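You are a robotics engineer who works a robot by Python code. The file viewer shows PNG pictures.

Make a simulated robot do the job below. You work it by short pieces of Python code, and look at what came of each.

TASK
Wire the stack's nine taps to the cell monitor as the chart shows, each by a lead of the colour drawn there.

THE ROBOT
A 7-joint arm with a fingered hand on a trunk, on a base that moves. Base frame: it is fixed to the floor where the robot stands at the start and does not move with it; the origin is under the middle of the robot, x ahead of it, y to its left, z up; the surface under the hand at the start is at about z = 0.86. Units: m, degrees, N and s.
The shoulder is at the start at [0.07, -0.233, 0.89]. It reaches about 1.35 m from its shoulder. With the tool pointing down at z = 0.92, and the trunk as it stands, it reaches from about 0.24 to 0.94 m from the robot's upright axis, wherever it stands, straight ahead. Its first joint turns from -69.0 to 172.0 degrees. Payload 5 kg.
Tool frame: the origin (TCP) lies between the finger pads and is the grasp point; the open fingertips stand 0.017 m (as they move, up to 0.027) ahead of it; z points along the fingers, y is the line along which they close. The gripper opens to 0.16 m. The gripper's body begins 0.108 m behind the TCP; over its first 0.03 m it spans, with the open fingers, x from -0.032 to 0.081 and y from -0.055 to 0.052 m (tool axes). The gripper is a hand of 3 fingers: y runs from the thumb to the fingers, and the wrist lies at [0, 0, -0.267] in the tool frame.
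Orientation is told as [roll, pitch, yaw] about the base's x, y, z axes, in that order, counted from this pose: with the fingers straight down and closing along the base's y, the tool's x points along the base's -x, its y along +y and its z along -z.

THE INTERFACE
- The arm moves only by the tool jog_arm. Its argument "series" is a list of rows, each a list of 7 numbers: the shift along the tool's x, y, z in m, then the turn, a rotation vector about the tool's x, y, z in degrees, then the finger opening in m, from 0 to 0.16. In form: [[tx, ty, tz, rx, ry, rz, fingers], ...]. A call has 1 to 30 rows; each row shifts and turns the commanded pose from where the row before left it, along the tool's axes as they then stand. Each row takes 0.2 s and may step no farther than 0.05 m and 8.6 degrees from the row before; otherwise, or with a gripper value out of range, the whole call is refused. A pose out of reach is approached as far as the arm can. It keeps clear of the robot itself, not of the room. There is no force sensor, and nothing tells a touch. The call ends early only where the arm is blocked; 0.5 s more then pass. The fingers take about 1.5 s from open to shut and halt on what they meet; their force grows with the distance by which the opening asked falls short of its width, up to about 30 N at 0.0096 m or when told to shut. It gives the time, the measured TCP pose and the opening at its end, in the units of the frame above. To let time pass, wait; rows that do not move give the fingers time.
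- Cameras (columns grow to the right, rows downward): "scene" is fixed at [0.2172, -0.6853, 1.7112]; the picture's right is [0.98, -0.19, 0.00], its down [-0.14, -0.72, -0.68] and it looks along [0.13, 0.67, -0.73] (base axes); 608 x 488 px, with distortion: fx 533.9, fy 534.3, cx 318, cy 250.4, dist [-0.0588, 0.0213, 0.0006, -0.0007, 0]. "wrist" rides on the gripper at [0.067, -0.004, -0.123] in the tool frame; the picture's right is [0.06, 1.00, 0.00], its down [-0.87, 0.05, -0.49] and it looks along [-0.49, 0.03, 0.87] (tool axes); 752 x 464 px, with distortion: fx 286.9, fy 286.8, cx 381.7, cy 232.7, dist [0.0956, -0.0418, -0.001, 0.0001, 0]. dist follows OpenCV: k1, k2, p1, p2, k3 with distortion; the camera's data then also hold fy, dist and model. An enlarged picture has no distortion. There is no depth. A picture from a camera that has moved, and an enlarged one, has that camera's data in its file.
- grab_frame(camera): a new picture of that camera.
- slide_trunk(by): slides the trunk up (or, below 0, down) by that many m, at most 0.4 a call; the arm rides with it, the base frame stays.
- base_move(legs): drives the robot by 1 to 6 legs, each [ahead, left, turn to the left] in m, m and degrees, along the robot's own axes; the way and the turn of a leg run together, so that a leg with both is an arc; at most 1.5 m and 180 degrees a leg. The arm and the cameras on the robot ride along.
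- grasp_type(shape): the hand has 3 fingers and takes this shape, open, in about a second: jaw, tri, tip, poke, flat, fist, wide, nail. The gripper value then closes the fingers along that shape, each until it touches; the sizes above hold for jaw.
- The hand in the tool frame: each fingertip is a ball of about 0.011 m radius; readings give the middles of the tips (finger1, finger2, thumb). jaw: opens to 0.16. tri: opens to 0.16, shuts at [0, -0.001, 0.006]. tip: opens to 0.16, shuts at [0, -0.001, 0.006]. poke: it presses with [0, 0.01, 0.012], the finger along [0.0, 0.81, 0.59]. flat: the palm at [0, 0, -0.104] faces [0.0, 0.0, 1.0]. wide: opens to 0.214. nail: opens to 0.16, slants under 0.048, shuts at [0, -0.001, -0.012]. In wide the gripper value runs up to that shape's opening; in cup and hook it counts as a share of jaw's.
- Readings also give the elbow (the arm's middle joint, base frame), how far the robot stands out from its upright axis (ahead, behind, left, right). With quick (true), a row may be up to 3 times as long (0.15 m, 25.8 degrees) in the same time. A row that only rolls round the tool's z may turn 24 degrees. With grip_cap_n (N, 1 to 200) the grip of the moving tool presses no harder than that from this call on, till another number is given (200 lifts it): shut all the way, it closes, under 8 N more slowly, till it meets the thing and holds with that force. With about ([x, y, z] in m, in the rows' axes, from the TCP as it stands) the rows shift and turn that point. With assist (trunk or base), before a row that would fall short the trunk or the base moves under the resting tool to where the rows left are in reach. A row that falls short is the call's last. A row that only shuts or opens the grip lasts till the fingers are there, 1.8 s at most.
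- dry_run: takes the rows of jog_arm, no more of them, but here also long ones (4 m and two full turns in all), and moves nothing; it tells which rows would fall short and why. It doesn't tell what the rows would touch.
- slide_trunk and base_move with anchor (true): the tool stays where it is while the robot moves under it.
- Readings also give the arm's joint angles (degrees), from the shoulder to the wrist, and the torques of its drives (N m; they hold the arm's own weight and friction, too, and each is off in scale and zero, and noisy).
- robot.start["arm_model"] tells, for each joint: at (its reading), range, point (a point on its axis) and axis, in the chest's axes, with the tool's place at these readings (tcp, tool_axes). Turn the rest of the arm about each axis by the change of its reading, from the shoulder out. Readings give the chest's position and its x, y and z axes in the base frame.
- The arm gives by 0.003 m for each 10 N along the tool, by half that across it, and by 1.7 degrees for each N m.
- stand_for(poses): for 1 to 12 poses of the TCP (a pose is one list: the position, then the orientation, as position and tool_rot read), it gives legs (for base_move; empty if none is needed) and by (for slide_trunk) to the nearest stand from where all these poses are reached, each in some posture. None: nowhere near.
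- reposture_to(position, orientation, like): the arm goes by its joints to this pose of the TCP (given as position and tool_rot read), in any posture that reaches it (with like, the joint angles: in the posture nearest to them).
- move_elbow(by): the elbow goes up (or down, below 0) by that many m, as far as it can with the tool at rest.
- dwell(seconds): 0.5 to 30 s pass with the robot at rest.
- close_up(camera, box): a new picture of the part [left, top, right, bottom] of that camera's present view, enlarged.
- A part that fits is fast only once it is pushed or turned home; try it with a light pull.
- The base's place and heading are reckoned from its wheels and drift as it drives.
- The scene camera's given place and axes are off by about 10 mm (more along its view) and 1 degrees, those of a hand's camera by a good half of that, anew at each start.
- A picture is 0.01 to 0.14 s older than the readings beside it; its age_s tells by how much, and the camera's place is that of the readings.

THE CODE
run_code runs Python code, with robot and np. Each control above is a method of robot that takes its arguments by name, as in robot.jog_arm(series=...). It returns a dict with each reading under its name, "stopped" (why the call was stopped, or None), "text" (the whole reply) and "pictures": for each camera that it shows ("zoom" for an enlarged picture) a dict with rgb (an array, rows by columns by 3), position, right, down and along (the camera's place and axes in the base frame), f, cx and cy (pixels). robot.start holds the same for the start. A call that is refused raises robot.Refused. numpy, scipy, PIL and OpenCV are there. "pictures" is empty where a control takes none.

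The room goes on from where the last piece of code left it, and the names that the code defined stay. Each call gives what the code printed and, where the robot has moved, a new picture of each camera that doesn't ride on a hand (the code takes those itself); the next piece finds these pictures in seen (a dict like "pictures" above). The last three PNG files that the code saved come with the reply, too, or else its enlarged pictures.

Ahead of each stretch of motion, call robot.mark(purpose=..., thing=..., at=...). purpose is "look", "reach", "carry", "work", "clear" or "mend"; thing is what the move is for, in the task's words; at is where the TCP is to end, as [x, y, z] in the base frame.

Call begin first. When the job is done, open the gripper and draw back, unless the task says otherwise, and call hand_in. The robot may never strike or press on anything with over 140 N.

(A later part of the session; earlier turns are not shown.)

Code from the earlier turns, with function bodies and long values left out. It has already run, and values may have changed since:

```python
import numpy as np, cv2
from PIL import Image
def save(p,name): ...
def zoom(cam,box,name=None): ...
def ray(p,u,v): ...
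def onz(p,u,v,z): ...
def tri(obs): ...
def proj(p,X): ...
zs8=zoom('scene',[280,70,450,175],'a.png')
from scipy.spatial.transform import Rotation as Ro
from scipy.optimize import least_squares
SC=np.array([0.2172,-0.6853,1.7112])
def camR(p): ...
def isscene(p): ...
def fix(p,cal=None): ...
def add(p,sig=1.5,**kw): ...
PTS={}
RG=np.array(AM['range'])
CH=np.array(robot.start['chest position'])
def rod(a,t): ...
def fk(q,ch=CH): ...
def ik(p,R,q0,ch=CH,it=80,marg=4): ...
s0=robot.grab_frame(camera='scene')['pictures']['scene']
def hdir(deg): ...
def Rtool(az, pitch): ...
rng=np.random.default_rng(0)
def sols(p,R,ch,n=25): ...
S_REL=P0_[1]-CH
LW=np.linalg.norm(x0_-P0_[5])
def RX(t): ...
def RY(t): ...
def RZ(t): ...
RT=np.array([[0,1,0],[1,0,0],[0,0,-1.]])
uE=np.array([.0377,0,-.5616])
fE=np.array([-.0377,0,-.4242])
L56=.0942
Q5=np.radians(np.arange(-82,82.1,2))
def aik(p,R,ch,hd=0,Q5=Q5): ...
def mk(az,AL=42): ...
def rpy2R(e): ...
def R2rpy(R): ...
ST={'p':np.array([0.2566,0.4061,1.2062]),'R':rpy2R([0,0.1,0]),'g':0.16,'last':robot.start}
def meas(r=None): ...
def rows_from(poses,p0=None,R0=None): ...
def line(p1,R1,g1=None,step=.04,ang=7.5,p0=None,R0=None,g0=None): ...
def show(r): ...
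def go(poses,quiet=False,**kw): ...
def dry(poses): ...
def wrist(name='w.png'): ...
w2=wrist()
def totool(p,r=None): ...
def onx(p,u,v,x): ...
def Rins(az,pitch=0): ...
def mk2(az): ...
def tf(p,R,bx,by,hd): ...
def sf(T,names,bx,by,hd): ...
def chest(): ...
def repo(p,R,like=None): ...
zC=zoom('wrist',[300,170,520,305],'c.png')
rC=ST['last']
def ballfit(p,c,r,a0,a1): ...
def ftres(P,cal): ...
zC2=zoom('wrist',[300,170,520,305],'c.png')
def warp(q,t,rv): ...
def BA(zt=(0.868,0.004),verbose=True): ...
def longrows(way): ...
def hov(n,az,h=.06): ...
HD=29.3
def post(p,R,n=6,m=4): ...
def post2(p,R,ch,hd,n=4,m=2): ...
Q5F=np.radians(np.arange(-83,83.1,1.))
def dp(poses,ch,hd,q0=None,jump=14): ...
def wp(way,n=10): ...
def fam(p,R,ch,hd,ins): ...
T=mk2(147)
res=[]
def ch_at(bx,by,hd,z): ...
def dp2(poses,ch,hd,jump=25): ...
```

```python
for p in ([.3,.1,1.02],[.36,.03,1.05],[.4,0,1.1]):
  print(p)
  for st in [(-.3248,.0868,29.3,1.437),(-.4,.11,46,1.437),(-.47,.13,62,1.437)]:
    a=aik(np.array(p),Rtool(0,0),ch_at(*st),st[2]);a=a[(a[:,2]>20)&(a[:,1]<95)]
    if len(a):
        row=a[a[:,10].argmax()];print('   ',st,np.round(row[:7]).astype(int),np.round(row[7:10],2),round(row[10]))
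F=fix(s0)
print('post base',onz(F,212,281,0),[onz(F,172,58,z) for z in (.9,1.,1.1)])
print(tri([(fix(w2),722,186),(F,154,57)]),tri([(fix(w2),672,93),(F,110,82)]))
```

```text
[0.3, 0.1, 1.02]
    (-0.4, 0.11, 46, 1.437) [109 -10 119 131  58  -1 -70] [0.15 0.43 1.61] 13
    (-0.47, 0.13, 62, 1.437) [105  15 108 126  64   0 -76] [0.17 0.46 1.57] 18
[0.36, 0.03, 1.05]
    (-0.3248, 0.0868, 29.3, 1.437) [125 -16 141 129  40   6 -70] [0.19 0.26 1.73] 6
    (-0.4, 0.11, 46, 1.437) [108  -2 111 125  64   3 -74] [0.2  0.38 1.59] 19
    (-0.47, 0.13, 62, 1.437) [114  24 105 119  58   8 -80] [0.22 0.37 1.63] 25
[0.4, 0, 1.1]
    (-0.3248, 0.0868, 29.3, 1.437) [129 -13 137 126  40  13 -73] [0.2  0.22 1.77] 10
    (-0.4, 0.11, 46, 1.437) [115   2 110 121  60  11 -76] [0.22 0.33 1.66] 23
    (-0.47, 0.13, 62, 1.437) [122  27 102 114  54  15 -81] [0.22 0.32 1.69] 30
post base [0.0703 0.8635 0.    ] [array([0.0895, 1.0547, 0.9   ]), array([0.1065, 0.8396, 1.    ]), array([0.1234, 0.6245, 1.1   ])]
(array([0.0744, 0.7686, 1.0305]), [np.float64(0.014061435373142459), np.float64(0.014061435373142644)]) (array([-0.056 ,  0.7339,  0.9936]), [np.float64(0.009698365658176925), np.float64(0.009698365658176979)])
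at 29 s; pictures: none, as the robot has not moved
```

```python
from scipy.optimize import minimize
qa=np.array(ST['last']['joint angles']);qb=np.array([129,-13,137,126,40,13,-73.]);ch=chest()
def fkw(q,ch,hd=None):
    hd=HD if hd is None else hd
    q=np.radians(q);R=RZ(np.radians(np.array(float(hd))));S=ch+R@S_REL
    R3=R@RY(-q[0])@RX(-q[1])@RZ(-q[2]);E=S+R3@uE;R4=R3@RY(-q[3]);P5=E+R4@fE;R5=R4@RX(-q[4]);W=P5+R5@[0,0,-L56]
    R7=R5@RY(-q[5])@RZ(-q[6])@RT;return W+LW*R7[:,2],R7,E,W
print(fkw(qa,ch)[0],meas()[0])
def segcost(q0,q1):
    F=[fkw(q0+(q1-q0)*t,ch) for t in np.linspace(0,1,11)];X=np.array([f[0] for f in F]);W=np.array([f[3] for f in F])
    d=X[-1]-X[0];L=np.linalg.norm(d);t=np.clip((X-X[0])@d/L**2,0,1);dev=np.linalg.norm(X-X[0]-t[:,None]*d,axis=1).max()
    sink=min(X[0,2],X[-1,2])-X[:,2].min()
    pen=max(0,dev-.15)+max(0,sink-.025)+max(0,1.1-X[:,2].min())+max(0,1.1-W[:,2].min())+max(0,X[:,0].max()-.6)+max(0,X[:,1].max()-.35)+max(0,-.3-X[:,1].min())
    return 30*pen+np.linalg.norm(np.diff(X,axis=0),axis=1).sum()+np.abs(q1-q0).max()/300,dev,sink
best={}
for nv in (1,2):
  for k in range(5):
    x0=np.concatenate([np.array([10,10,q3,110,0,-30,10.]) for q3 in ([0] if nv==1 else [-40,60])])+rng.normal(0,20,7*nv)
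    lo,hi=np.tile(RG[:,0]+8,nv),np.tile(RG[:,1]-8,nv)
    def f(x):
        Q=[qa,*x.reshape(nv,7),qb];return sum(segcost(a,b)[0] for a,b in zip(Q[:-1],Q[1:]))
    s=minimize(f,np.clip(x0,lo,hi),bounds=list(zip(lo,hi)),method='L-BFGS-B',options={'maxiter':60,'eps':.05})
    if nv not in best or s.fun<best[nv].fun: best[nv]=s
  s=best[nv];Q=[qa,*s.x.reshape(nv,7),qb];print(nv,s.fun,np.round(s.x))
  for a,b in zip(Q[:-1],Q[1:]):
    print(segcost(a,b))
    for t in (.25,.5,.75,1): f_=fkw(a+(b-a)*t,ch);print('    ',np.round(f_[0],2),np.round(f_[3],2),np.round(f_[2],2))
```

```text
[0.5144 0.1881 1.1347] [0.5146 0.1871 1.1295]
1 19.459851733897764 [133. 139. -68. 136. -68. 107.  24.]
(np.float64(1.2569293486131197), np.float64(0.14999999865817693), np.float64(0.0))
     [0.39 0.17 1.27] [0.49 0.05 1.49] [ 0.3  -0.37  1.62]
     [0.29 0.04 1.44] [ 0.43 -0.14  1.56] [ 0.18 -0.54  1.47]
     [ 0.14 -0.14  1.52] [ 0.29 -0.35  1.57] [-0.   -0.61  1.32]
     [-0.06 -0.26  1.5 ] [ 0.08 -0.49  1.52] [-0.22 -0.58  1.17]
(np.float64(18.202922385284644), np.float64(0.3831238446709668), np.float64(0.0))
     [-0.15 -0.16  1.7 ] [-0.15 -0.4   1.81] [ 0.04 -0.61  1.4 ]
     [-0.42 -0.32  1.6 ] [-0.27 -0.53  1.66] [ 0.24 -0.45  1.62]
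     [-0.03 -0.58  1.28] [ 0.14 -0.54  1.48] [ 0.32 -0.14  1.76]
     [ 0.4  -0.01  1.1 ] [ 0.4  -0.    1.37] [0.19 0.22 1.76]
2 3.832856056916914 [ 47. 113.   6.  82. -72. 107. -33.  92. -15.  48. 136.  76.  81.  -7.]
(np.float64(1.7110986008189621), np.float64(0.14066330806550667), np.float64(0.0))
     [0.45 0.27 1.23] [0.56 0.14 1.43] [ 0.37 -0.29  1.54]
     [0.5  0.1  1.43] [ 0.62 -0.12  1.51] [ 0.28 -0.45  1.44]
     [ 0.44 -0.18  1.66] [ 0.53 -0.43  1.67] [ 0.13 -0.57  1.47]
     [ 0.2  -0.3   1.93] [ 0.3  -0.54  1.95] [-0.01 -0.6   1.62]
(np.float64(1.0938927933384224), np.float64(0.10994607749479615), np.float64(0.0))
     [ 0.17 -0.26  1.87] [ 0.36 -0.44  1.9 ] [ 0.2  -0.53  1.43]
     [ 0.08 -0.27  1.81] [ 0.31 -0.38  1.85] [ 0.37 -0.29  1.34]
     [ 0.04 -0.3   1.66] [ 0.29 -0.32  1.74] [0.41 0.01 1.38]
     [ 0.07 -0.2   1.47] [ 0.28 -0.14  1.63] [0.28 0.29 1.48]
(np.float64(1.0278646627595296), np.float64(0.15177392952588023), np.float64(0.0))
     [ 0.14 -0.26  1.37] [ 0.32 -0.19  1.56] [0.27 0.27 1.55]
     [ 0.22 -0.26  1.26] [ 0.35 -0.19  1.47] [0.26 0.26 1.63]
     [ 0.31 -0.17  1.15] [ 0.38 -0.12  1.4 ] [0.23 0.24 1.7 ]
     [ 0.4  -0.01  1.1 ] [ 0.4  -0.    1.37] [0.19 0.22 1.76]
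at 29 s; pictures: none, as the robot has not moved
```

```python
def segcost(q0,q1):
    F=[fkw(q0+(q1-q0)*t,ch) for t in np.linspace(0,1,9)];X=np.array([f[0] for f in F]);W=np.array([f[3] for f in F])
    d=X[-1]-X[0];L=np.linalg.norm(d)+1e-6;t=np.clip((X-X[0])@d/L**2,0,1);dev=np.linalg.norm(X-X[0]-t[:,None]*d,axis=1).max()
    sink=min(X[0,2],X[-1,2])-X[:,2].min()
    pen=max(0,dev-.16)+max(0,sink-.03)+max(0,1.08-X[:,2].min())+max(0,1.08-W[:,2].min())+max(0,X[:,0].max()-.6)+max(0,X[:,1].max()-.4)+max(0,-.25-X[:,1].min())+max(0,X[:,2].max()-1.5)+max(0,.3-X[:,0].min())
    return 30*pen+np.linalg.norm(np.diff(X,axis=0),axis=1).sum()+np.abs(q1-q0).max()/300,dev,sink
best={}
for nv,inits in ((1,[[[10,10,0,115,0,-90,10]],[[20,10,0,125,0,-60,10]]]),(2,[[[30,50,-60,115,-20,-90,30],[30,-10,70,120,20,-90,-30]],[[20,40,-40,120,0,-60,30],[20,-10,60,120,0,-60,-30]]])):
  for x0 in inits*2:
    x0=np.array(x0,float).ravel()+rng.normal(0,6,7*nv)
    lo,hi=np.tile(RG[:,0]+8,nv),np.tile(np.r_[RG[0,1]-8,75,RG[2:,1]-8],nv)
    def f(x):
        Q=[qa,*x.reshape(nv,7),qb];return sum(segcost(a,b)[0] for a,b in zip(Q[:-1],Q[1:]))
    s=minimize(f,np.clip(x0,lo,hi),bounds=list(zip(lo,hi)),method='SLSQP',options={'maxiter':120,'eps':.05})
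    if nv not in best or s.fun<best[nv].fun: best[nv]=s
  s=best[nv];Q=[qa,*s.x.reshape(nv,7),qb];print(nv,s.fun,np.round(s.x))
  for a,b in zip(Q[:-1],Q[1:]):
    print(segcost(a,b))
    for t in (.25,.5,.75,1): f_=fkw(a+(b-a)*t,ch);print('    ',np.round(f_[0],2),np.round(f_[3],2),np.round(f_[2],2))
```

```text
1 39.37394457229917 [   6.   26.   41.  135.  -76. -107.    5.]
(np.float64(18.44029444895294), np.float64(0.4497790631032311), np.float64(0.035533137019484684))
     [0.34 0.5  1.13] [0.32 0.38 1.36] [ 0.41 -0.08  1.5 ]
     [0.35 0.57 1.31] [0.26 0.35 1.43] [ 0.39 -0.08  1.26]
     [0.57 0.26 1.34] [0.34 0.15 1.41] [ 0.27 -0.15  1.06]
     [ 0.5  -0.32  1.22] [ 0.31 -0.15  1.31] [ 0.06 -0.28  0.95]
(np.float64(20.933650123346233), np.float64(0.38197072120757386), np.float64(0.04365618900749557))
     [ 0.55 -0.41  1.45] [ 0.3  -0.31  1.46] [ 0.23 -0.09  1.02]
     [ 0.42 -0.62  1.45] [ 0.26 -0.4   1.39] [0.35 0.08 1.22]
     [ 0.38 -0.5   1.13] [ 0.33 -0.28  1.28] [0.34 0.19 1.5 ]
     [ 0.4  -0.01  1.1 ] [ 0.4  -0.    1.37] [0.19 0.22 1.76]
2 7.304596918008423 [  27.   68.   -8.  136.  -76. -107.   27.   44.  -15.   67.  122.   64. -107.  -37.]
(np.float64(3.167294043453345), np.float64(0.18593369957535064), np.float64(0.05749339124337105))
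     [0.45 0.34 1.08] [0.4  0.26 1.33] [ 0.4  -0.18  1.52]
     [0.51 0.34 1.15] [0.36 0.21 1.33] [ 0.38 -0.26  1.36]
     [0.6  0.14 1.27] [0.35 0.09 1.35] [ 0.31 -0.37  1.27]
     [ 0.56 -0.13  1.45] [ 0.32 -0.04  1.39] [ 0.22 -0.47  1.26]
(np.float64(1.5673030362570166), np.float64(0.10882052473437302), np.float64(0.0))
     [ 0.59 -0.15  1.5 ] [ 0.35 -0.04  1.53] [ 0.26 -0.34  1.13]
     [ 0.6  -0.21  1.45] [ 0.37 -0.16  1.56] [ 0.26 -0.16  1.05]
     [ 0.61 -0.21  1.29] [ 0.38 -0.26  1.42] [0.22 0.02 1.02]
     [ 0.57 -0.09  1.08] [ 0.35 -0.2   1.18] [0.14 0.2  1.05]
(np.float64(2.569999838298061), np.float64(0.15923100821991445), np.float64(0.04059696886055475))
     [ 0.6  -0.22  1.09] [ 0.36 -0.21  1.22] [0.24 0.25 1.21]
     [ 0.55 -0.24  1.05] [ 0.38 -0.18  1.24] [0.29 0.27 1.39]
     [ 0.48 -0.15  1.04] [ 0.39 -0.11  1.28] [0.27 0.26 1.59]
     [ 0.4  -0.01  1.1 ] [ 0.4  -0.    1.37] [0.19 0.22 1.76]
at 29 s; pictures: none, as the robot has not moved
```

```python
a=aik(np.array([.42,0.02,1.15]),Rtool(0,0),chest(),HD);a=a[(a[:,2]>20)&(a[:,1]<95)];row=a[a[:,10].argmax()];print(row)
robot.mark(purpose='reach',thing='red lead',at=[0.272,0.127,0.879])
try:
    r=repo([.42,0.02,1.15],Rtool(0,0),row[:7])
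except robot.Refused as e: print('refused',e)
```

```text
[133.953  -13.9505 137.9496 123.2607  40.      19.3618 -70.151    0.1633   0.2172   1.7997   9.0495]
refused it found no way there; nothing moved
at 29 s; pictures: scene
```

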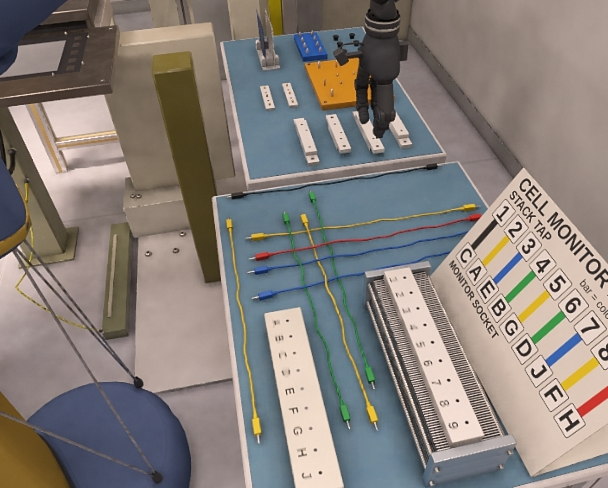

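```python
from scipy.interpolate import PchipInterpolator
def spline(way,g=None,step=.042,ang=8.0,ease=True):
    # way: rows of x,y,z,az,pitch[,roll about x,opening]; smooth path, even steps
    way=np.array(way,float)
    d=np.maximum(np.linalg.norm(np.diff(way[:,:3],axis=0),axis=1)/step,np.hypot(np.diff(way[:,3]),np.diff(way[:,4]))/ang)
    s=np.r_[0,np.cumsum(np.maximum(d,.2))];f=PchipInterpolator(s,way)
    ss=np.linspace(0,s[-1],600);W=f(ss);Rs=[RW(w) for w in W]
    ds=np.maximum(np.linalg.norm(np.diff(W[:,:3],axis=0),axis=1)/step,np.degrees(Ro.from_matrix([a.T@b for a,b in zip(Rs[:-1],Rs[1:])]).magnitude())/ang)+1e-9
    c=np.r_[0,np.cumsum(ds)];n=int(np.ceil(c[-1]+(.6 if ease else 0)))
    st=np.ones(n)
    if ease and n>2: st[-1]=.4
    t=np.cumsum(st)/st.sum()*c[-1]
    out=[]
    for w in f(np.interp(t,c,ss)): out.append((w[:3],RW(w),(w[6] if len(w)>6 else (ST['g'] if g is None else g))))
    return out
def RW(w):
    R=Rtool(w[3],w[4])
    return R@Ro.from_rotvec([0,0,np.radians(w[5])]).as_matrix() if len(w)>5 else R
def thin(ps,n=30):
    k=np.unique(np.round(np.linspace(0,len(ps)-1,min(n,len(ps)))).astype(int));return [ps[i] for i in k]
pre=[([.747,.1424,.95],Rtool(180,0),.02),([.747,.1424,.88],Rtool(180,0),.02)]
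for mid in ([.6,.16,1.08,120,40],[.58,.2,1.1,90,50],[.6,.15,1.1,150,20],[.55,.25,1.1,100,70]):
    ps=spline([[.747,.1424,.88,180,0],[.735,.145,.96,178,2],mid,[.5,-.05,1.13,10,85],[.49,-.34,1.08,-33,90],[.503,-.368,1.0,-33,90]],g=.02)
    print(mid,len(ps),dry(pre+thin(ps,28)).split('\n')[0])
```

```text
Traceback (most recent call last):
  File "code46", line 25, in <module>
    print(mid,len(ps),dry(pre+thin(ps,28)).split('\n')[0])
                      ~~~^^^^^^^^^^^^^^^^^
  File "code18", line 31, in dry
    return robot.dry_run(series=rows_from(poses))['text']
                                ~~~~~~~~~^^^^^^^
  File "code18", line 9, in rows_from
    rows.append([*map(float,R.T@(q-p)),*map(float,np.degrees(Ro.from_matrix(R.T@Q).as_rotvec())),float(g)]);p,R=q,Q
                                 ~^~
TypeError: unsupported operand type(s) for -: 'list' and 'list'
at 29 s; pictures: none, as the robot has not moved
```

```python
pre=[(np.array(p),R,g) for p,R,g in pre]
for mid in ([.6,.16,1.08,120,40],[.58,.2,1.1,90,50],[.6,.15,1.1,150,20],[.55,.25,1.1,100,70]):
    ps=spline([[.747,.1424,.88,180,0],[.735,.145,.96,178,2],mid,[.5,-.05,1.13,10,85],[.49,-.34,1.08,-33,90],[.503,-.368,1.0,-33,90]],g=.02)
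    print(mid,len(ps),dry(pre+thin(ps,28)).split('\n')[0])
```

```text
[0.6, 0.16, 1.08, 120, 40] 36 every row is in reach
[0.58, 0.2, 1.1, 90, 50] 36 every row is in reach
[0.6, 0.15, 1.1, 150, 20] 37 every row is in reach
[0.55, 0.25, 1.1, 100, 70] 37 every row is in reach
at 29 s; pictures: scene
```

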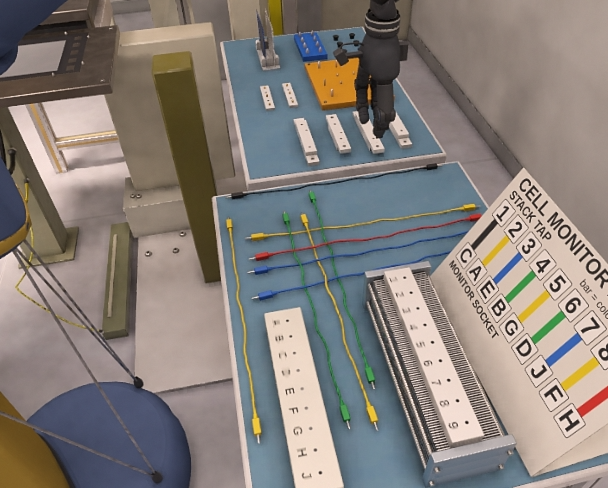

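```python
robot.mark(purpose='reach',thing='red lead',at=[0.747,0.142,0.88])
p=ST['p']
ps=spline([[*p,179.4,0,0,.03],[.68,.155,1.03,180,0,0,.025],[.747,.1424,.92,180,0,0,.02]])
r=go(ps)
w5=wrist()
zD=zoom('wrist',[290,160,520,330],'a.png');rD=r
zE=zoom('scene',[430,150,520,235],'b.png')
```

```text
t 32.3 pos [0.746  0.1414 0.9232] err mm [-1.  -1.   3.2] rot err [-0.  -0.2 -0.2] open 0.02 stopped None
  q [94.2, 33.7, -125.1, 56.3, -63.2, 20.0, 55.8] elbow [0.409, -0.0946, 1.4492] trunk [-0.827, 0.113] tips [[0.0147, 0.0212, 0.0069], [-0.0157, 0.0202, 0.0071], [-0.0001, -0.0222, 0.0046]]
at 32 s; pictures: scene, w.png, a.png, b.png
```

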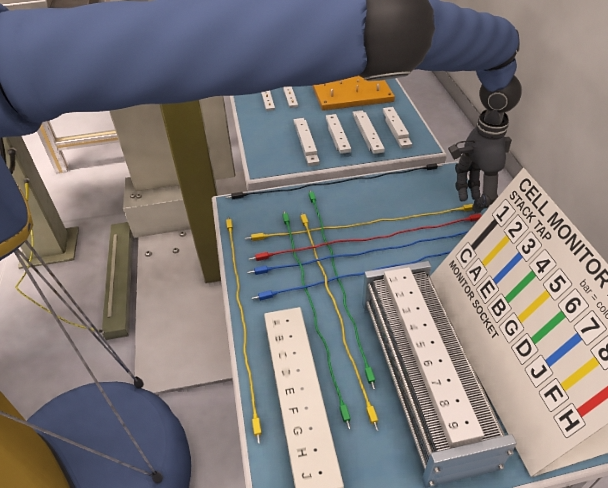

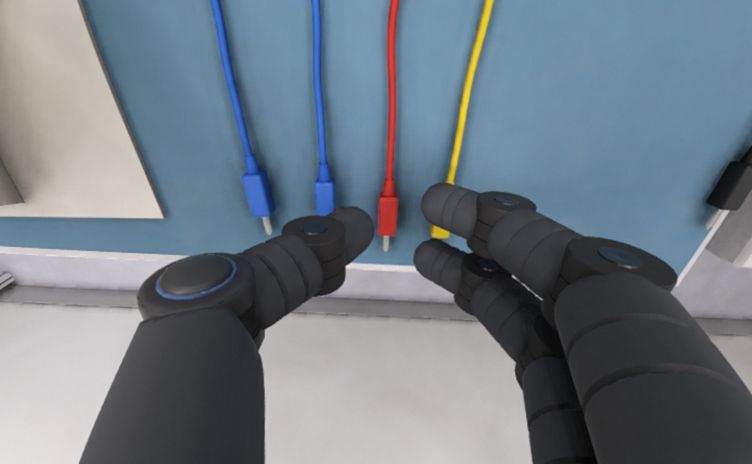

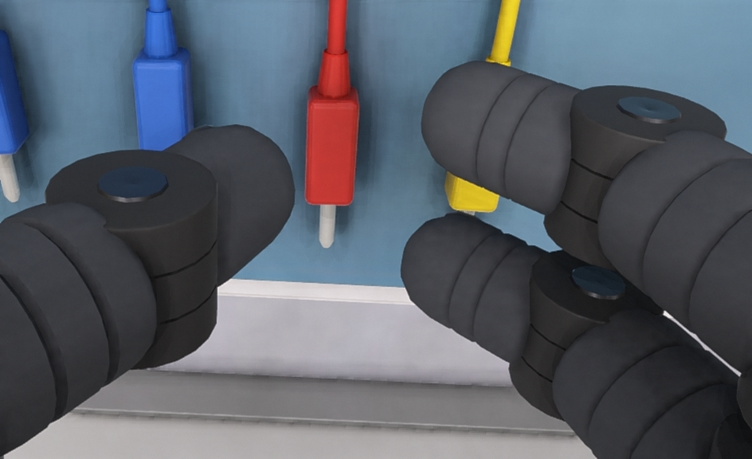

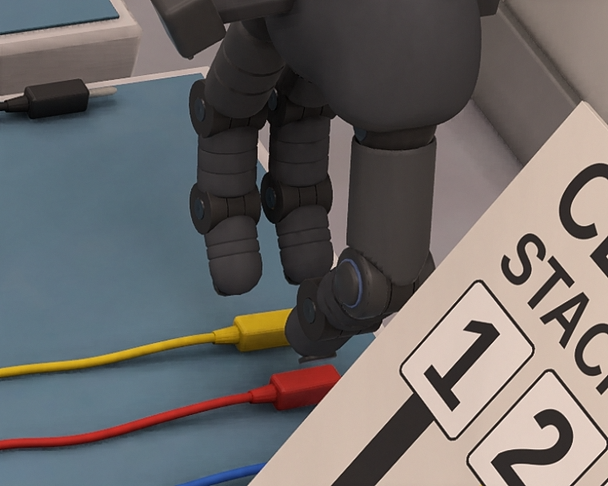

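```python
CAMP=np.array([0.067,-0.004,-0.123])
print(zD['position'], meas()[0]+meas()[1]@np.array([.0657,-.0042,-.1229]))
q=totool(zC,rC);CAMP=q['position'];CAMR=camR(q);print(CAMP)
def pose_of(p):
    R=camR(p)@CAMR.T;return np.array(p['position'])-R@CAMP,R
print(pose_of(zD)[0])
zF=zoom('wrist',[330,175,455,255],'a.png')
zG=zoom('wrist',[200,140,345,245],'b.png')
```

```text
[0.6783 0.138  1.0454] [0.6799 0.1374 1.0459]
[ 0.0672 -0.0042 -0.1232]
[0.7458 0.1422 0.9224]
at 32 s; pictures: a.png, b.png
```

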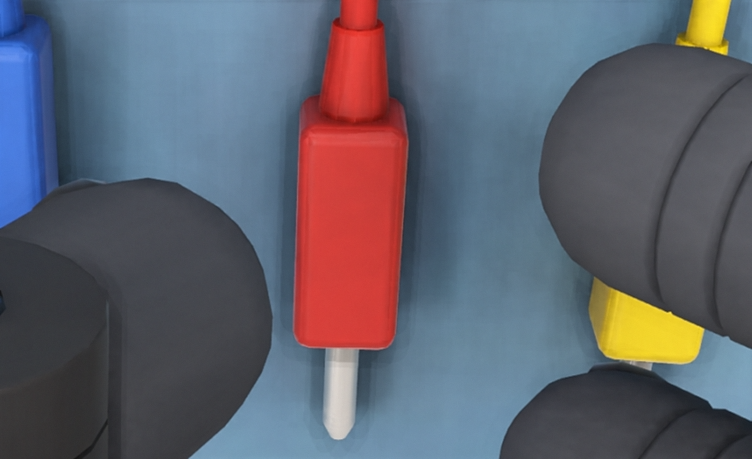

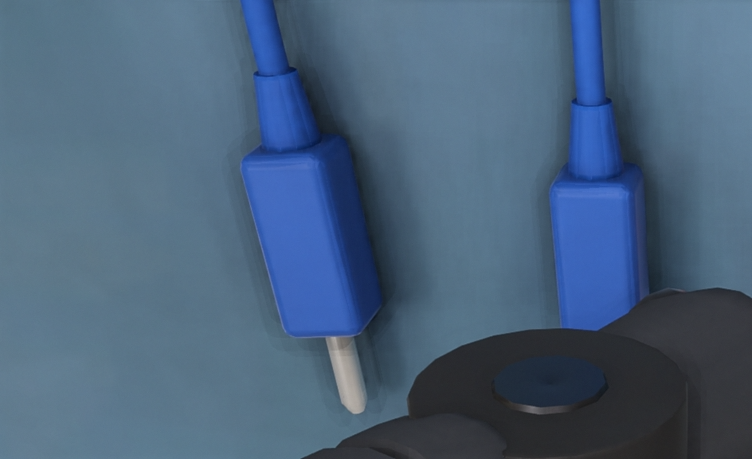

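```python
from scipy.spatial import ConvexHull
from scipy.ndimage import map_coordinates as mc
DIM=np.array([.028,.012,.012,.015,.010])  # L,W,H,pin,relief
_s=np.array([[np.cos(a)*np.cos(b),np.sin(a)*np.cos(b),np.sin(b)] for a in np.radians(np.arange(0,360,22.5)) for b in np.radians([-67,-45,-22,0,22,45,67])]+[[0,0,1],[0,0,-1]])
_c=np.c_[np.zeros(24),np.cos(np.radians(np.arange(0,360,15))),np.sin(np.radians(np.arange(0,360,15)))]
def parts(D):
    L,W,H,P,Rl=D;e=.0014
    body=np.concatenate([np.array([x,y,z])+e*_s for x in (e,L-e) for y in (-W/2+e,W/2-e) for z in (-H/2+e,H/2-e)])
    rel=np.r_[_c*.0038+[L,0,0],_c*.0026+[L+Rl,0,0]]
    pin=np.r_[_c*.002,_c*.002+[-P+.0024,0,0],_c*.0007+[-P,0,0]]
    cab=np.r_[_c*.002+[L+Rl,0,0],_c*.002+[L+Rl+.01,0,0]]
    return [body,rel,pin,cab]
def colmask(rgb,col):
    f=cv2.GaussianBlur(rgb.astype(np.float32),(0,0),.7)+4;R,G,B=f[...,0],f[...,1],f[...,2];S=R+G+B
    if col=='r': return np.clip(((R-np.maximum(G,B))/S-.04)/.22,0,1)
    if col=='y': return np.clip(((np.minimum(R,G)-B)/S-.04)/.2,0,1)
    if col=='g': return np.clip(((G-np.maximum(R,B))/S-.01)/.12,0,1)
    if col=='b': return np.clip(((B-G)/S-.08)/.12,0,1)
    if col=='k': return np.clip((260-S)/120,0,1)
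def contour(p,o,R,D,sp=5):
    PP=parts(D);UV=[proj(p,o+X@R.T) for X in PP];HH=[ConvexHull(u).vertices for u in UV];out=[]
    for k in range(3):
        h=HH[k];u=UV[k][h];seg=np.roll(u,-1,0)-u;l=np.linalg.norm(seg,axis=1);c=np.r_[0,np.cumsum(l)]
        for t in np.arange(0,c[-1],sp):
            i=min(np.searchsorted(c,t,'right')-1,len(h)-1);f=(t-c[i])/l[i];pt=u[i]+f*seg[i];n=np.array([seg[i,1],-seg[i,0]])/l[i]
            if any(cv2.pointPolygonTest(UV[j][HH[j]].astype(np.float32),(float(pt[0]),float(pt[1])),True)>-2.5 for j in range(4) if j!=k): continue
            out.append((k,h[i],h[(i+1)%len(h)],f,pt,n))
    return out
def edges(p,C,col,rad,usepin=True):
    if 'feat' not in p: p['feat']={}
    if col not in p['feat']:
        g=cv2.GaussianBlur(p['rgb'].astype(np.float32),(0,0),.8)
        p['feat'][col]=(colmask(p['rgb'],col),cv2.cvtColor(g/255,cv2.COLOR_RGB2Lab))
    M,Lab=p['feat'][col];t=np.arange(-rad,rad+.01,.25);out=[]
    for k,i,j,f,pt,n in C:
        u=pt[0]+t*n[0];v=pt[1]+t*n[1]
        if u.min()<0 or v.min()<0 or u.max()>M.shape[1]-1 or v.max()>M.shape[0]-1: continue
        l=np.array([mc(Lab[...,c],[v,u],order=1) for c in range(3)]);dl=np.gradient(l,axis=1)*4
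        if k<2:
            m=mc(M,[v,u],order=1);g=-np.gradient(m)*4
            a=g.argmax()
            if g[a]<.1 or a in(0,len(t)-1): continue
            lo,hi=max(0,a-6),min(len(t),a+7);gg=np.linalg.norm(dl*np.array([[.5 if col!='k' else 1],[1],[1]]),axis=0);a=lo+gg[lo:hi].argmax()
        else:
            if not usepin: continue
            gg=np.linalg.norm(dl*np.array([[.6],[1.5],[1.5]]),axis=0)*np.exp(-(t/rad)**2*.7);a=gg.argmax()
            if gg[a]<2 or a in(0,len(t)-1): continue
        out.append((k,i,j,f,pt+t[a]*n,n))
    return out
def fitplug(pics,col,model,x0,prior=None,rads=(14,10,6,4,3),usepin=True,sp=5):
    x=np.array(x0,float)
    for rad in rads:
        o,R,D=model(x);E=[]
        for p in pics:
            e=edges(p,contour(p,o,R,D,sp),col,rad,usepin)
            if e: E.append((p,*[np.array(a) for a in zip(*e)]))
        def res(x):
            o,R,D=model(x);PP=parts(D);off=np.r_[0,np.cumsum([len(a) for a in PP])];A=np.concatenate(PP);r=[]
            for p,k,i,j,f,pt,n in E:
                X=A[off[k]+i]*(1-f[:,None])+A[off[k]+j]*f[:,None]
                r.append(((proj(p,o+X@R.T)-pt)*n).sum(1))
            if prior: r.append(prior(x))
            return np.concatenate(r)
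        s=least_squares(res,x,loss='cauchy',f_scale=max(.8,rad/4),x_scale=1e-3);x=s.x
    nE=sum(len(e[1]) for e in E);rr=s.fun[:nE]
    sd=np.sqrt(np.diag(np.linalg.pinv(s.jac.T@s.jac)))
    return x,dict(n=nE,inl=int((np.abs(rr)<1.2).sum()),med=round(float(np.median(np.abs(rr))),2),sd=sd)
def overlay(p,o,R,D=None,extra=()):
    im=p['rgb'].copy()
    for k,i,j,f,pt,n in contour(p,o,R,DIM if D is None else D,6): cv2.circle(im,(int(round(pt[0]*16)),int(round(pt[1]*16))),14,(0,255,255) if k<2 else (255,0,255),-1,cv2.LINE_AA,4)
    for X in extra:
        u=proj(p,X)[0];cv2.drawMarker(im,(int(round(u[0])),int(round(u[1]))),(255,128,0),cv2.MARKER_CROSS,9,1)
    return im
def Rflat(az): return Rtool(az,0)   # plug x (toward the cable) along az
ZT=.8616
def mflat(x): return np.array([x[0],x[1],x[2]]),Rflat(np.degrees(x[3])),DIM
def mfull(x): return np.array([x[0],x[1],x[2]]),Rflat(np.degrees(x[3])),x[4:9]
pF,pG,pC,pC2=fix(zF),fix(zG),fix(zC),fix(zC2)
tip=onz(pF,338,438,.8676);print(tip)
x,info=fitplug([pF,pC,pC2],'r',mfull,[tip[0]-.015,tip[1],.8676,np.pi,*DIM],prior=lambda x:np.r_[(x[2]-.8676)/.002,(x[4:]-DIM)/.002]);print(x,info)
a=overlay(pF,*mfull(x))
tip=onz(pG,356,412,.8676)
x2,info=fitplug([pG],'b',mfull,[tip[0]-.015,tip[1],.8676,np.pi,*DIM],prior=lambda x:np.r_[(x[2]-.8676)/.0001,(x[4:]-DIM)/.002]);print(x2,info)
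Image.fromarray(a).save('a.png');Image.fromarray(overlay(pG,*mfull(x2))).save('b.png')
```

```text
[0.7891 0.1407 0.8676]
[0.7786 0.1407 0.8584 3.1692 0.0288 0.0124 0.012  0.0164 0.0164] {'n': 250, 'inl': 197, 'med': 0.5, 'sd': array([0.0005, 0.    , 0.0007, 0.0009, 0.0005, 0.0001, 0.0009, 0.0003, 0.0012])}
[0.7647 0.0598 0.8676 3.2252 0.0274 0.0116 0.0115 0.0155 0.0124] {'n': 156, 'inl': 153, 'med': 0.26, 'sd': array([0.0001, 0.    , 0.0001, 0.0011, 0.0001, 0.0001, 0.0002, 0.0001, 0.0006])}
at 32 s; pictures: a.png, b.png
```

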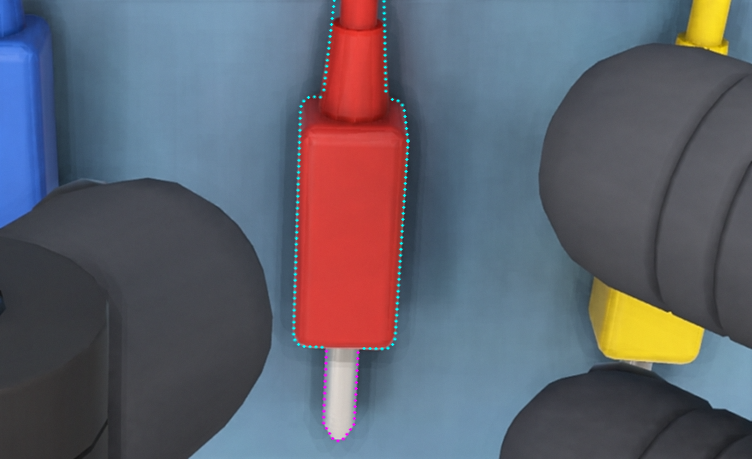

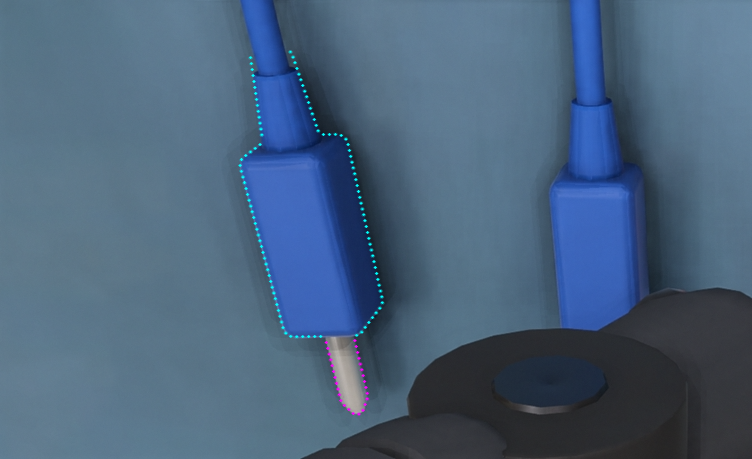

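```python
zH=zoom('wrist',[627,130,752,270],'a.png')
zI=zoom('wrist',[60,150,200,260],'b.png')
zJ=zoom('scene',[420,125,520,225],'c.png')
```

```text
at 32 s; pictures: a.png, b.png, c.png
```

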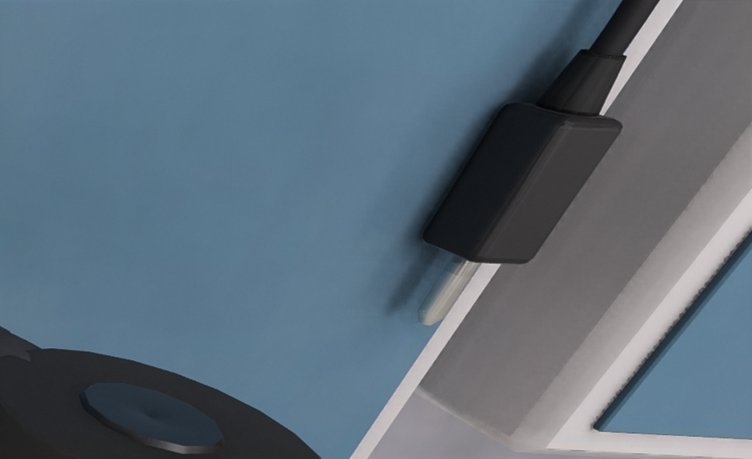

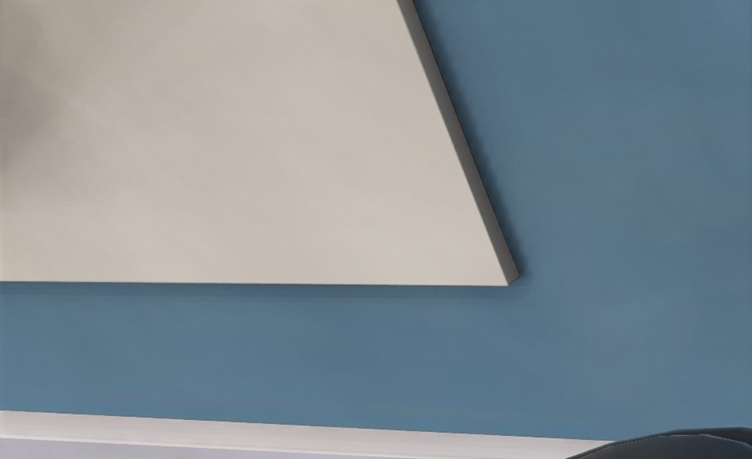

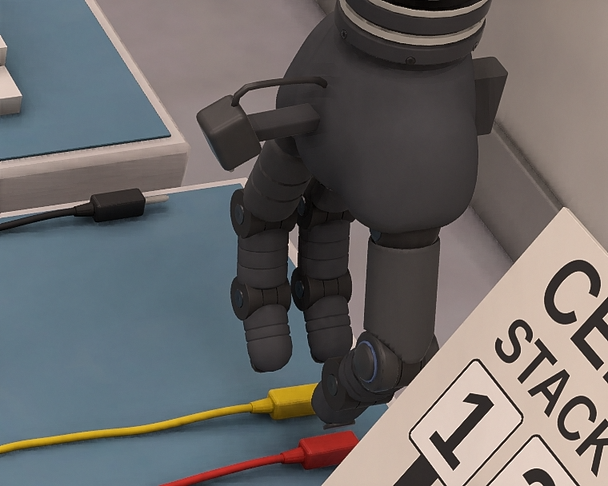

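```python
add(zH,2.5,Ke=(426,323),c2=(595,430));add(zJ,1.5,c2=(171,137),Ke=(168,198));add(zs8,1.5,c2=(581,350))
add(zF,2.5,Re=(338,437))
Pm,Rm=pose_of(zH);tips=np.array(rD['fingertips'])
for k,uv in ((0,(269,349)),(1,(331,340))):
    X=Pm+Rm@tips[k];print(proj(fix(zJ),X),uv)
print(np.linalg.norm(X-SC),.0106*zJ['f']/np.linalg.norm(X-SC))
sd=BA(zt=(.867,.01))
for n in ['Re','Ke','Y3e','Rw','s1','s9','mA','mJ']: print(n,PTS[n],sd[n]*1000)
for k,uv in ((0,(269,349)),(1,(331,340))):
    X=Pm+Rm@tips[k];print(proj(fix(zJ),X),uv)
```

```text
[[272.373  354.1369]] (269, 349)
[[333.8498 346.5045]] (331, 340)
1.2838768690942506 21.141762620234086
cost 14.982142284415888 350 drift [-0.1748 -0.423 ] -0.010740804041707972
scene [ 3.9142 -4.3094 14.1231] [0.9459 0.0483 1.1017] sd [3.4095 2.6703 2.8639] [0.1137 0.1499 0.1427]
wrist [-6.4777 -3.8195  5.1999] [ 0.3102 -0.2011 -0.0739] sd [0.4878 0.4397 1.6362] [0.1131 0.1286 0.152 ]
stops [[0.07, 0.07, 0.07, 0.09, -0.04, 0.01], [-0.04, -0.11, 0.71, -0.06, -0.01, -0.04], [-0.07, -0.07, -0.87, -0.05, 0.06, 0.02], [0.04, 0.11, -0.01, 0.01, -0.01, 0.01]]
Re [0.7891 0.1409 0.8675] [1.3945 0.737  1.9046]
Ke [0.7587 0.3461 0.8674] [1.3238 1.3496 1.7876]
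Y3e [0.7885 0.1762 0.8676] [1.454  1.0576 1.8375]
Rw [0.2318 0.1267 0.8673] [1.3241 1.6315 1.8732]
s1 [ 0.5015 -0.0819  0.9714] [1.266  1.0998 1.7321]
s9 [ 0.5016 -0.369   0.9714] [1.9668 1.6164 1.7441]
mA [ 0.2819 -0.0819  0.9067] [1.3632 1.5086 1.8102]
mJ [ 0.2819 -0.3693  0.9067] [2.0084 1.8848 1.8215]
[[271.5638 352.6178]] (269, 349)
[[332.9304 344.914 ]] (331, 340)
at 32 s; pictures: none, as the robot has not moved
```

```python
DIM=np.array([.0276,.0117,.0117,.0156,.010]);ZP=.8675
def flat(pics,col,o,az,z=None,**kw):
    z=ZP if z is None else z
    x,info=fitplug(pics,col,mflat,[o[0],o[1],z,np.radians(az)],prior=lambda x:[(x[2]-z)/.0001],**kw)
    print(col,'front',x[:3],'az',round(np.degrees(x[3]),1),info['n'],info['inl'],info['med']);return mflat(x)[:2]
oR,RR=flat([fix(zF)],'r',[.7735,.141],181.5)
oY,RY3=flat([fix(zC2),fix(zC)],'y',[.773,.1765],180,sp=3)
oB,RB=flat([fix(zG)],'b',[.768,.1],180,usepin=False)
zt=totool(fix(zD),{'position':pose_of(zD)[0],'tool_rot':R2rpy(pose_of(zD)[1])})
print('f1 DIP',onx(zt,649,109,.015+.013),'th DIP',onx(zt,133,183,.0145))
Image.fromarray(overlay(fix(zF),oR,RR)).save('a.png')
```

```text
r front [0.7723 0.1401 0.8694] az 181.5 175 156 0.26
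y front [0.7735 0.1772 0.8675] az 178.6 113 102 0.27
b front [0.7664 0.1004 0.8675] az 181.7 88 79 0.44
f1 DIP [ 0.028   0.0382 -0.0154] th DIP [ 0.0145 -0.0332 -0.0208]
at 32 s; pictures: a.png
```

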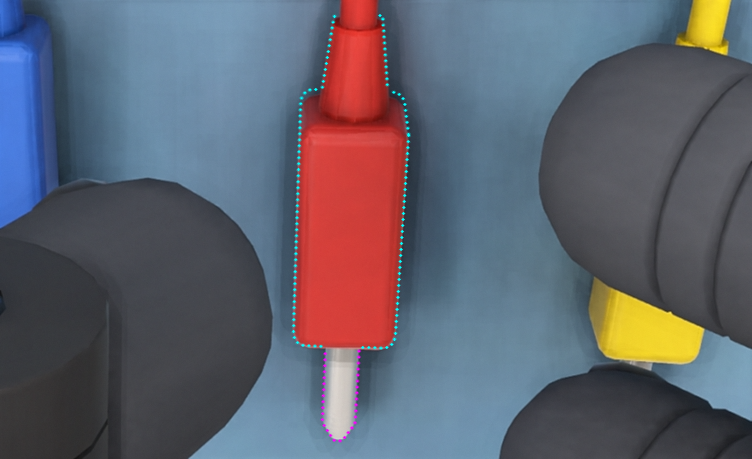

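```python
def fitplug(pics,col,model,x0,prior=None,rads=(14,10,6,4,3),usepin=True,sp=5):
    x=np.array(x0,float)
    for rad in rads:
        o,R,D=model(x);E=[];c=max(.8,rad/4)
        for p in pics:
            e=edges(p,contour(p,o,R,D,sp),col,rad,usepin)
            if e: E.append((p,*[np.array(a) for a in zip(*e)]))
        def raw(x):
            o,R,D=model(x);PP=parts(D);off=np.r_[0,np.cumsum([len(a) for a in PP])];A=np.concatenate(PP);r=[]
            for p,k,i,j,f,pt,n in E:
                X=A[off[k]+i]*(1-f[:,None])+A[off[k]+j]*f[:,None]
                r.append(((proj(p,o+X@R.T)-pt)*n).sum(1))
            return np.concatenate(r)
        def res(x):
            r=raw(x);r=np.sign(r)*c*np.sqrt(np.log1p((r/c)**2))*.5
            return np.r_[r,prior(x)] if prior else r
        s=least_squares(res,x,x_scale=1e-3);x=s.x
    rr=raw(x);sd=np.sqrt(np.diag(np.linalg.pinv(s.jac.T@s.jac)))
    return x,dict(n=len(rr),inl=int((np.abs(rr)<1.2).sum()),med=round(float(np.median(np.abs(rr))),2),sd=sd)
oR,RR=flat([fix(zF)],'r',[.7735,.141],181.5)
def grasp_pose(o,R,s0=.027,psi=5,z=.8775):
    az=np.degrees(np.arctan2(R[1,0],R[0,0]));Rt=Rtool(az+psi,0)
    p=o+R[:,0]*s0-Rt[:,1]*.0007;p[2]=z
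    return p,az+psi
pg,azg=grasp_pose(oR,RR);print(pg,azg)
r=go(line(pg+[0,0,.011],Rtool(azg,0),.015,step=.02))
def zoomat(cam,X,half=.035,name=None):
    p=robot.grab_frame(camera=cam)['pictures'][cam];q=fix(p);u=proj(q,X)[0]
    H,W=p['rgb'].shape[:2];d=(np.array(X)-q['position'])@q['along'];hh=max(half*p['f']/d,H/12);hw=hh*W/H
    hh=min(hh,H/2);hw=min(hw,W/2);u=np.clip(u,[hw,hh],[W-hw,H-hh])
    return fix(zoom(cam,[int(u[0]-hw),int(u[1]-hh),int(u[0]+hw),int(u[1]+hh)],name))
z=zoomat('wrist',oR+RR[:,0]*.015,.03)
o2,R2=flat([z],'r',oR,181.5)
Image.fromarray(overlay(z,o2,R2)).save('a.png')
def rawpose():
    return pose_of(robot.grab_frame(camera='wrist')['pictures']['wrist'])
Pm,Rm=rawpose();print(Pm,Rm.T@(o2-Pm),Rm.T@R2[:,0])
zs=zoomat('scene',pg,.03,'b.png')
```

```text
r front [0.7734 0.1402 0.8675] az 181.5 180 151 0.67
[0.7465 0.1388 0.8775] -173.51366694216992
t 33.9 pos [0.746  0.1373 0.8874] err mm [-0.5 -1.5 -1.1] rot err [ 0.1 -0.1 -0.2] open 0.0163 stopped None
  q [90.6, 33.4, -123.3, 53.7, -62.4, 18.7, 47.8] elbow [0.4117, -0.09, 1.4192] trunk [-0.827, 0.113] tips [[0.0147, 0.0178, 0.0064], [-0.0154, 0.0182, 0.0055], [-0.0001, -0.02, 0.0053]]
r front [0.7748 0.1414 0.8675] az 181.6 122 79 0.55
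[0.7479 0.1383 0.8865] [-0.0271  0.0001  0.0191] [ 0.9965  0.0836 -0.0015]
at 34 s; pictures: scene, a.png, b.png
```

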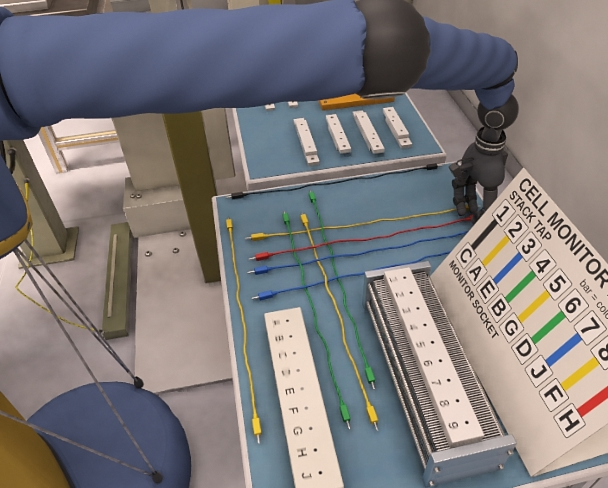

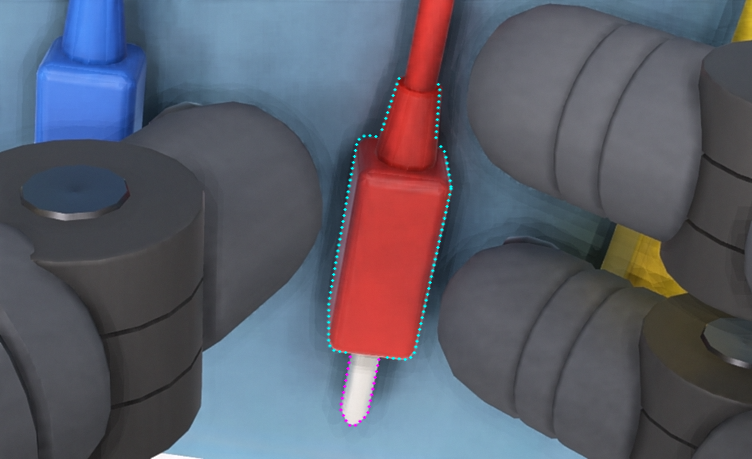

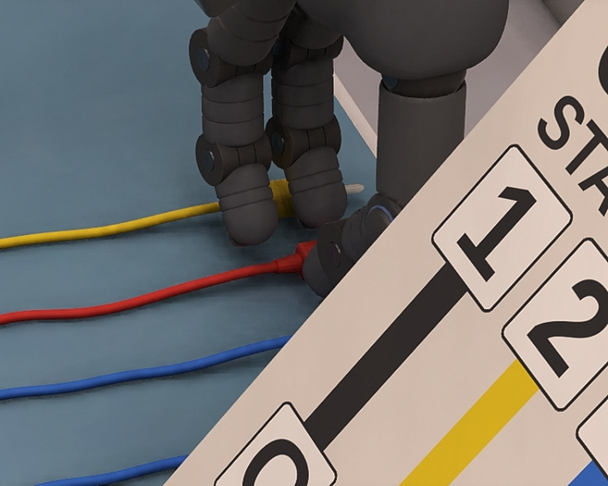

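```python
r=go(line(ST['p']+ST['R']@[0,.0017,.0095],ST['R'],.015,step=.005))
Pm,Rm=rawpose();print(Pm,(Pm-ST['p'])*1000,r['joint torques'])
z=zoomat('wrist',oR+RR[:,0]*.015,.03)
def mlie(x):
    R=Rflat(np.degrees(x[3]))@Ro.from_rotvec([0,x[4],0]).as_matrix();return np.array(x[:3]),R,DIM
def lie(pics,col,o,az,zs=.0005,**kw):
    x,info=fitplug(pics,col,mlie,[o[0],o[1],ZP,np.radians(az),0],prior=lambda x:[(x[2]-ZP)/zs,x[4]/np.radians(2.5)],**kw)
    print(col,'front',x[:3],'az',round(np.degrees(x[3]),1),'pitch',round(np.degrees(x[4]),1),info['n'],info['inl'],info['med']);return mlie(x)[:2]
o2,R2=lie([z],'r',oR,181.5,zs=.003)
print(Rm.T@(o2-Pm),Rm.T@R2[:,0])
Image.fromarray(overlay(z,o2,R2)).save('a.png')
zs=zoomat('scene',pg,.03,'b.png')
```

```text
t 34.8 pos [0.7471 0.1392 0.8788] err mm [ 0.8 -1.3 -0.2] rot err [ 0.1 -0.2 -0.2] open 0.0158 stopped None
  q [89.8, 32.8, -123.2, 52.6, -62.0, 18.9, 47.6] elbow [0.4089, -0.0852, 1.4136] trunk [-0.827, 0.113] tips [[0.0147, 0.0178, 0.0064], [-0.0147, 0.0154, 0.0052], [-0.0001, -0.02, 0.0053]]
[0.7488 0.1388 0.8788] [ 2.4782 -1.7059 -0.1972] [55.15, -0.12, 11.34, -3.68, 0.28, 0.06, -0.14]
r front [0.7753 0.1404 0.8667] az 181.5 pitch -0.2 121 99 0.44
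[-0.0265 -0.0013  0.0122] [0.9966 0.0828 0.    ]
at 35 s; pictures: scene, a.png, b.png
```

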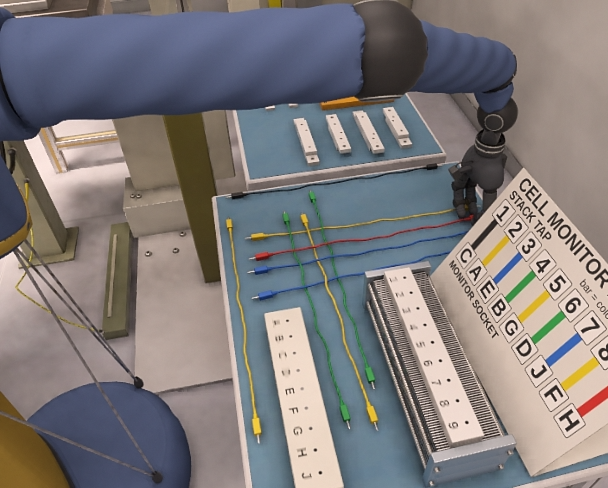

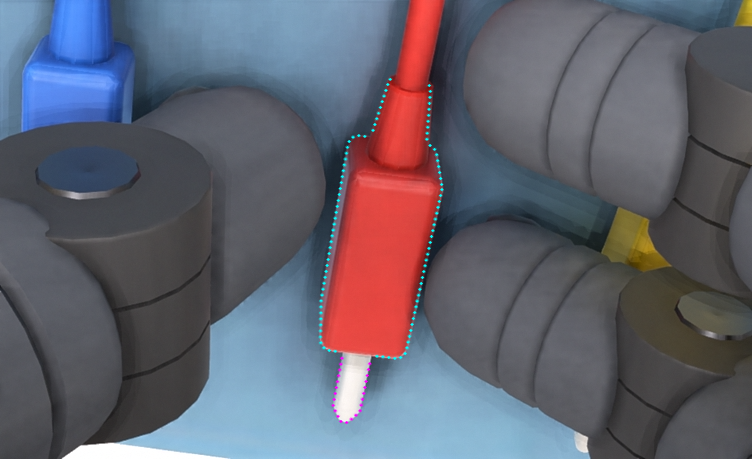

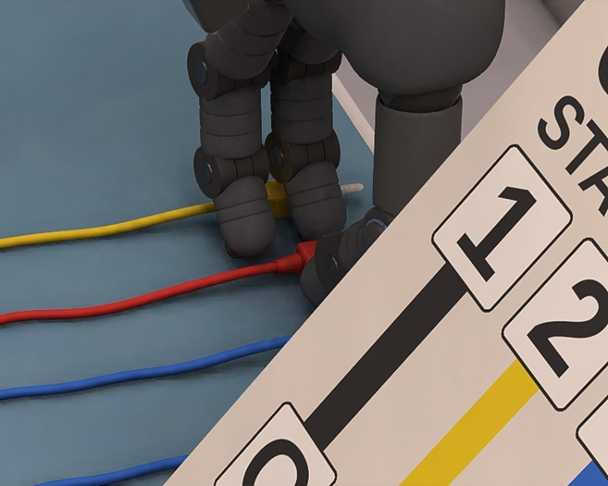

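```python
def grip(g,n=1,**kw): return go([(ST['p'],ST['R'],g)]*n,**kw)
r=go(line(ST['p']+[0,0,-.002],ST['R'],.015))
r=grip(0.0,grip_cap_n=10)
print(r['joint torques'])
z=zoomat('wrist',oR+RR[:,0]*.015,.03)
def mhand(x):
    return np.array(x[:3]),Ro.from_rotvec(x[3:6]).as_matrix(),DIM
def intool(p):
    P,R=pose_of(p['raw']) if 'raw' in p else rawpose();q={k:v for k,v in p.items() if k!='feat'}
    q['position']=R.T@(np.array(p['position'])-P)
    for k in ('right','down','along'): q[k]=R.T@np.array(p[k])
    return q
def inhand(pics,col,x0=None,**kw):
    x0=np.array([-.0265,-.002,.0115,0,0,.1]) if x0 is None else x0
    x,info=fitplug(pics,col,mhand,x0,prior=lambda x:(x-x0)/np.array([.004,.003,.0015,.1,.06,.15]),**kw)
    o,R,_=mhand(x)
    print(col,'in hand front',np.round(o*1000,1),'tip',np.round((o-R[:,0]*DIM[3])*1000,1),'rot',np.round(np.degrees(x[3:]),1),info['n'],info['inl'],info['med'],'sd',np.round(info['sd'][:3]*1000,2),np.round(np.degrees(info['sd'][3:]),1));return x
zt=intool(z);xh=inhand([zt],'r')
Image.fromarray(overlay(zt,*mhand(xh))).save('a.png')
```

```text
t 35.7 pos [0.7467 0.1389 0.8785] err mm [ 0.4 -1.6  1.5] rot err [ 0.1 -0.3 -0.2] open 0.0155 stopped None
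  q [89.8, 33.0, -123.1, 52.8, -61.9, 18.7, 47.6] elbow [0.409, -0.0845, 1.4153] trunk [-0.827, 0.113] tips [[0.0147, 0.0178, 0.0064], [-0.0159, 0.0166, 0.0058], [0.0003, -0.0192, 0.0053]]
t 36.5 pos [0.7469 0.1381 0.88  ] err mm [ 0.6 -2.4  3. ] rot err [-0.2 -0.2 -0.2] open 0.0019 stopped None
  q [89.8, 32.7, -123.3, 52.4, -62.2, 18.9, 47.5] elbow [0.4115, -0.0839, 1.4175] trunk [-0.827, 0.113] tips [[0.0147, 0.0127, 0.0073], [-0.0151, 0.0126, 0.0081], [-0.0004, -0.0169, 0.0061]]
[51.09, -2.6, 10.08, -3.12, 1.22, 0.29, -0.13]
r in hand front [-26.3  -1.8  11. ] tip [-41.9  -1.4  10.8] rot [-0.9 -0.7 -1.5] 43 23 1.08 sd [0.81 0.12 0.94] [2.4 3.  0.3]
at 37 s; pictures: scene, a.png
```

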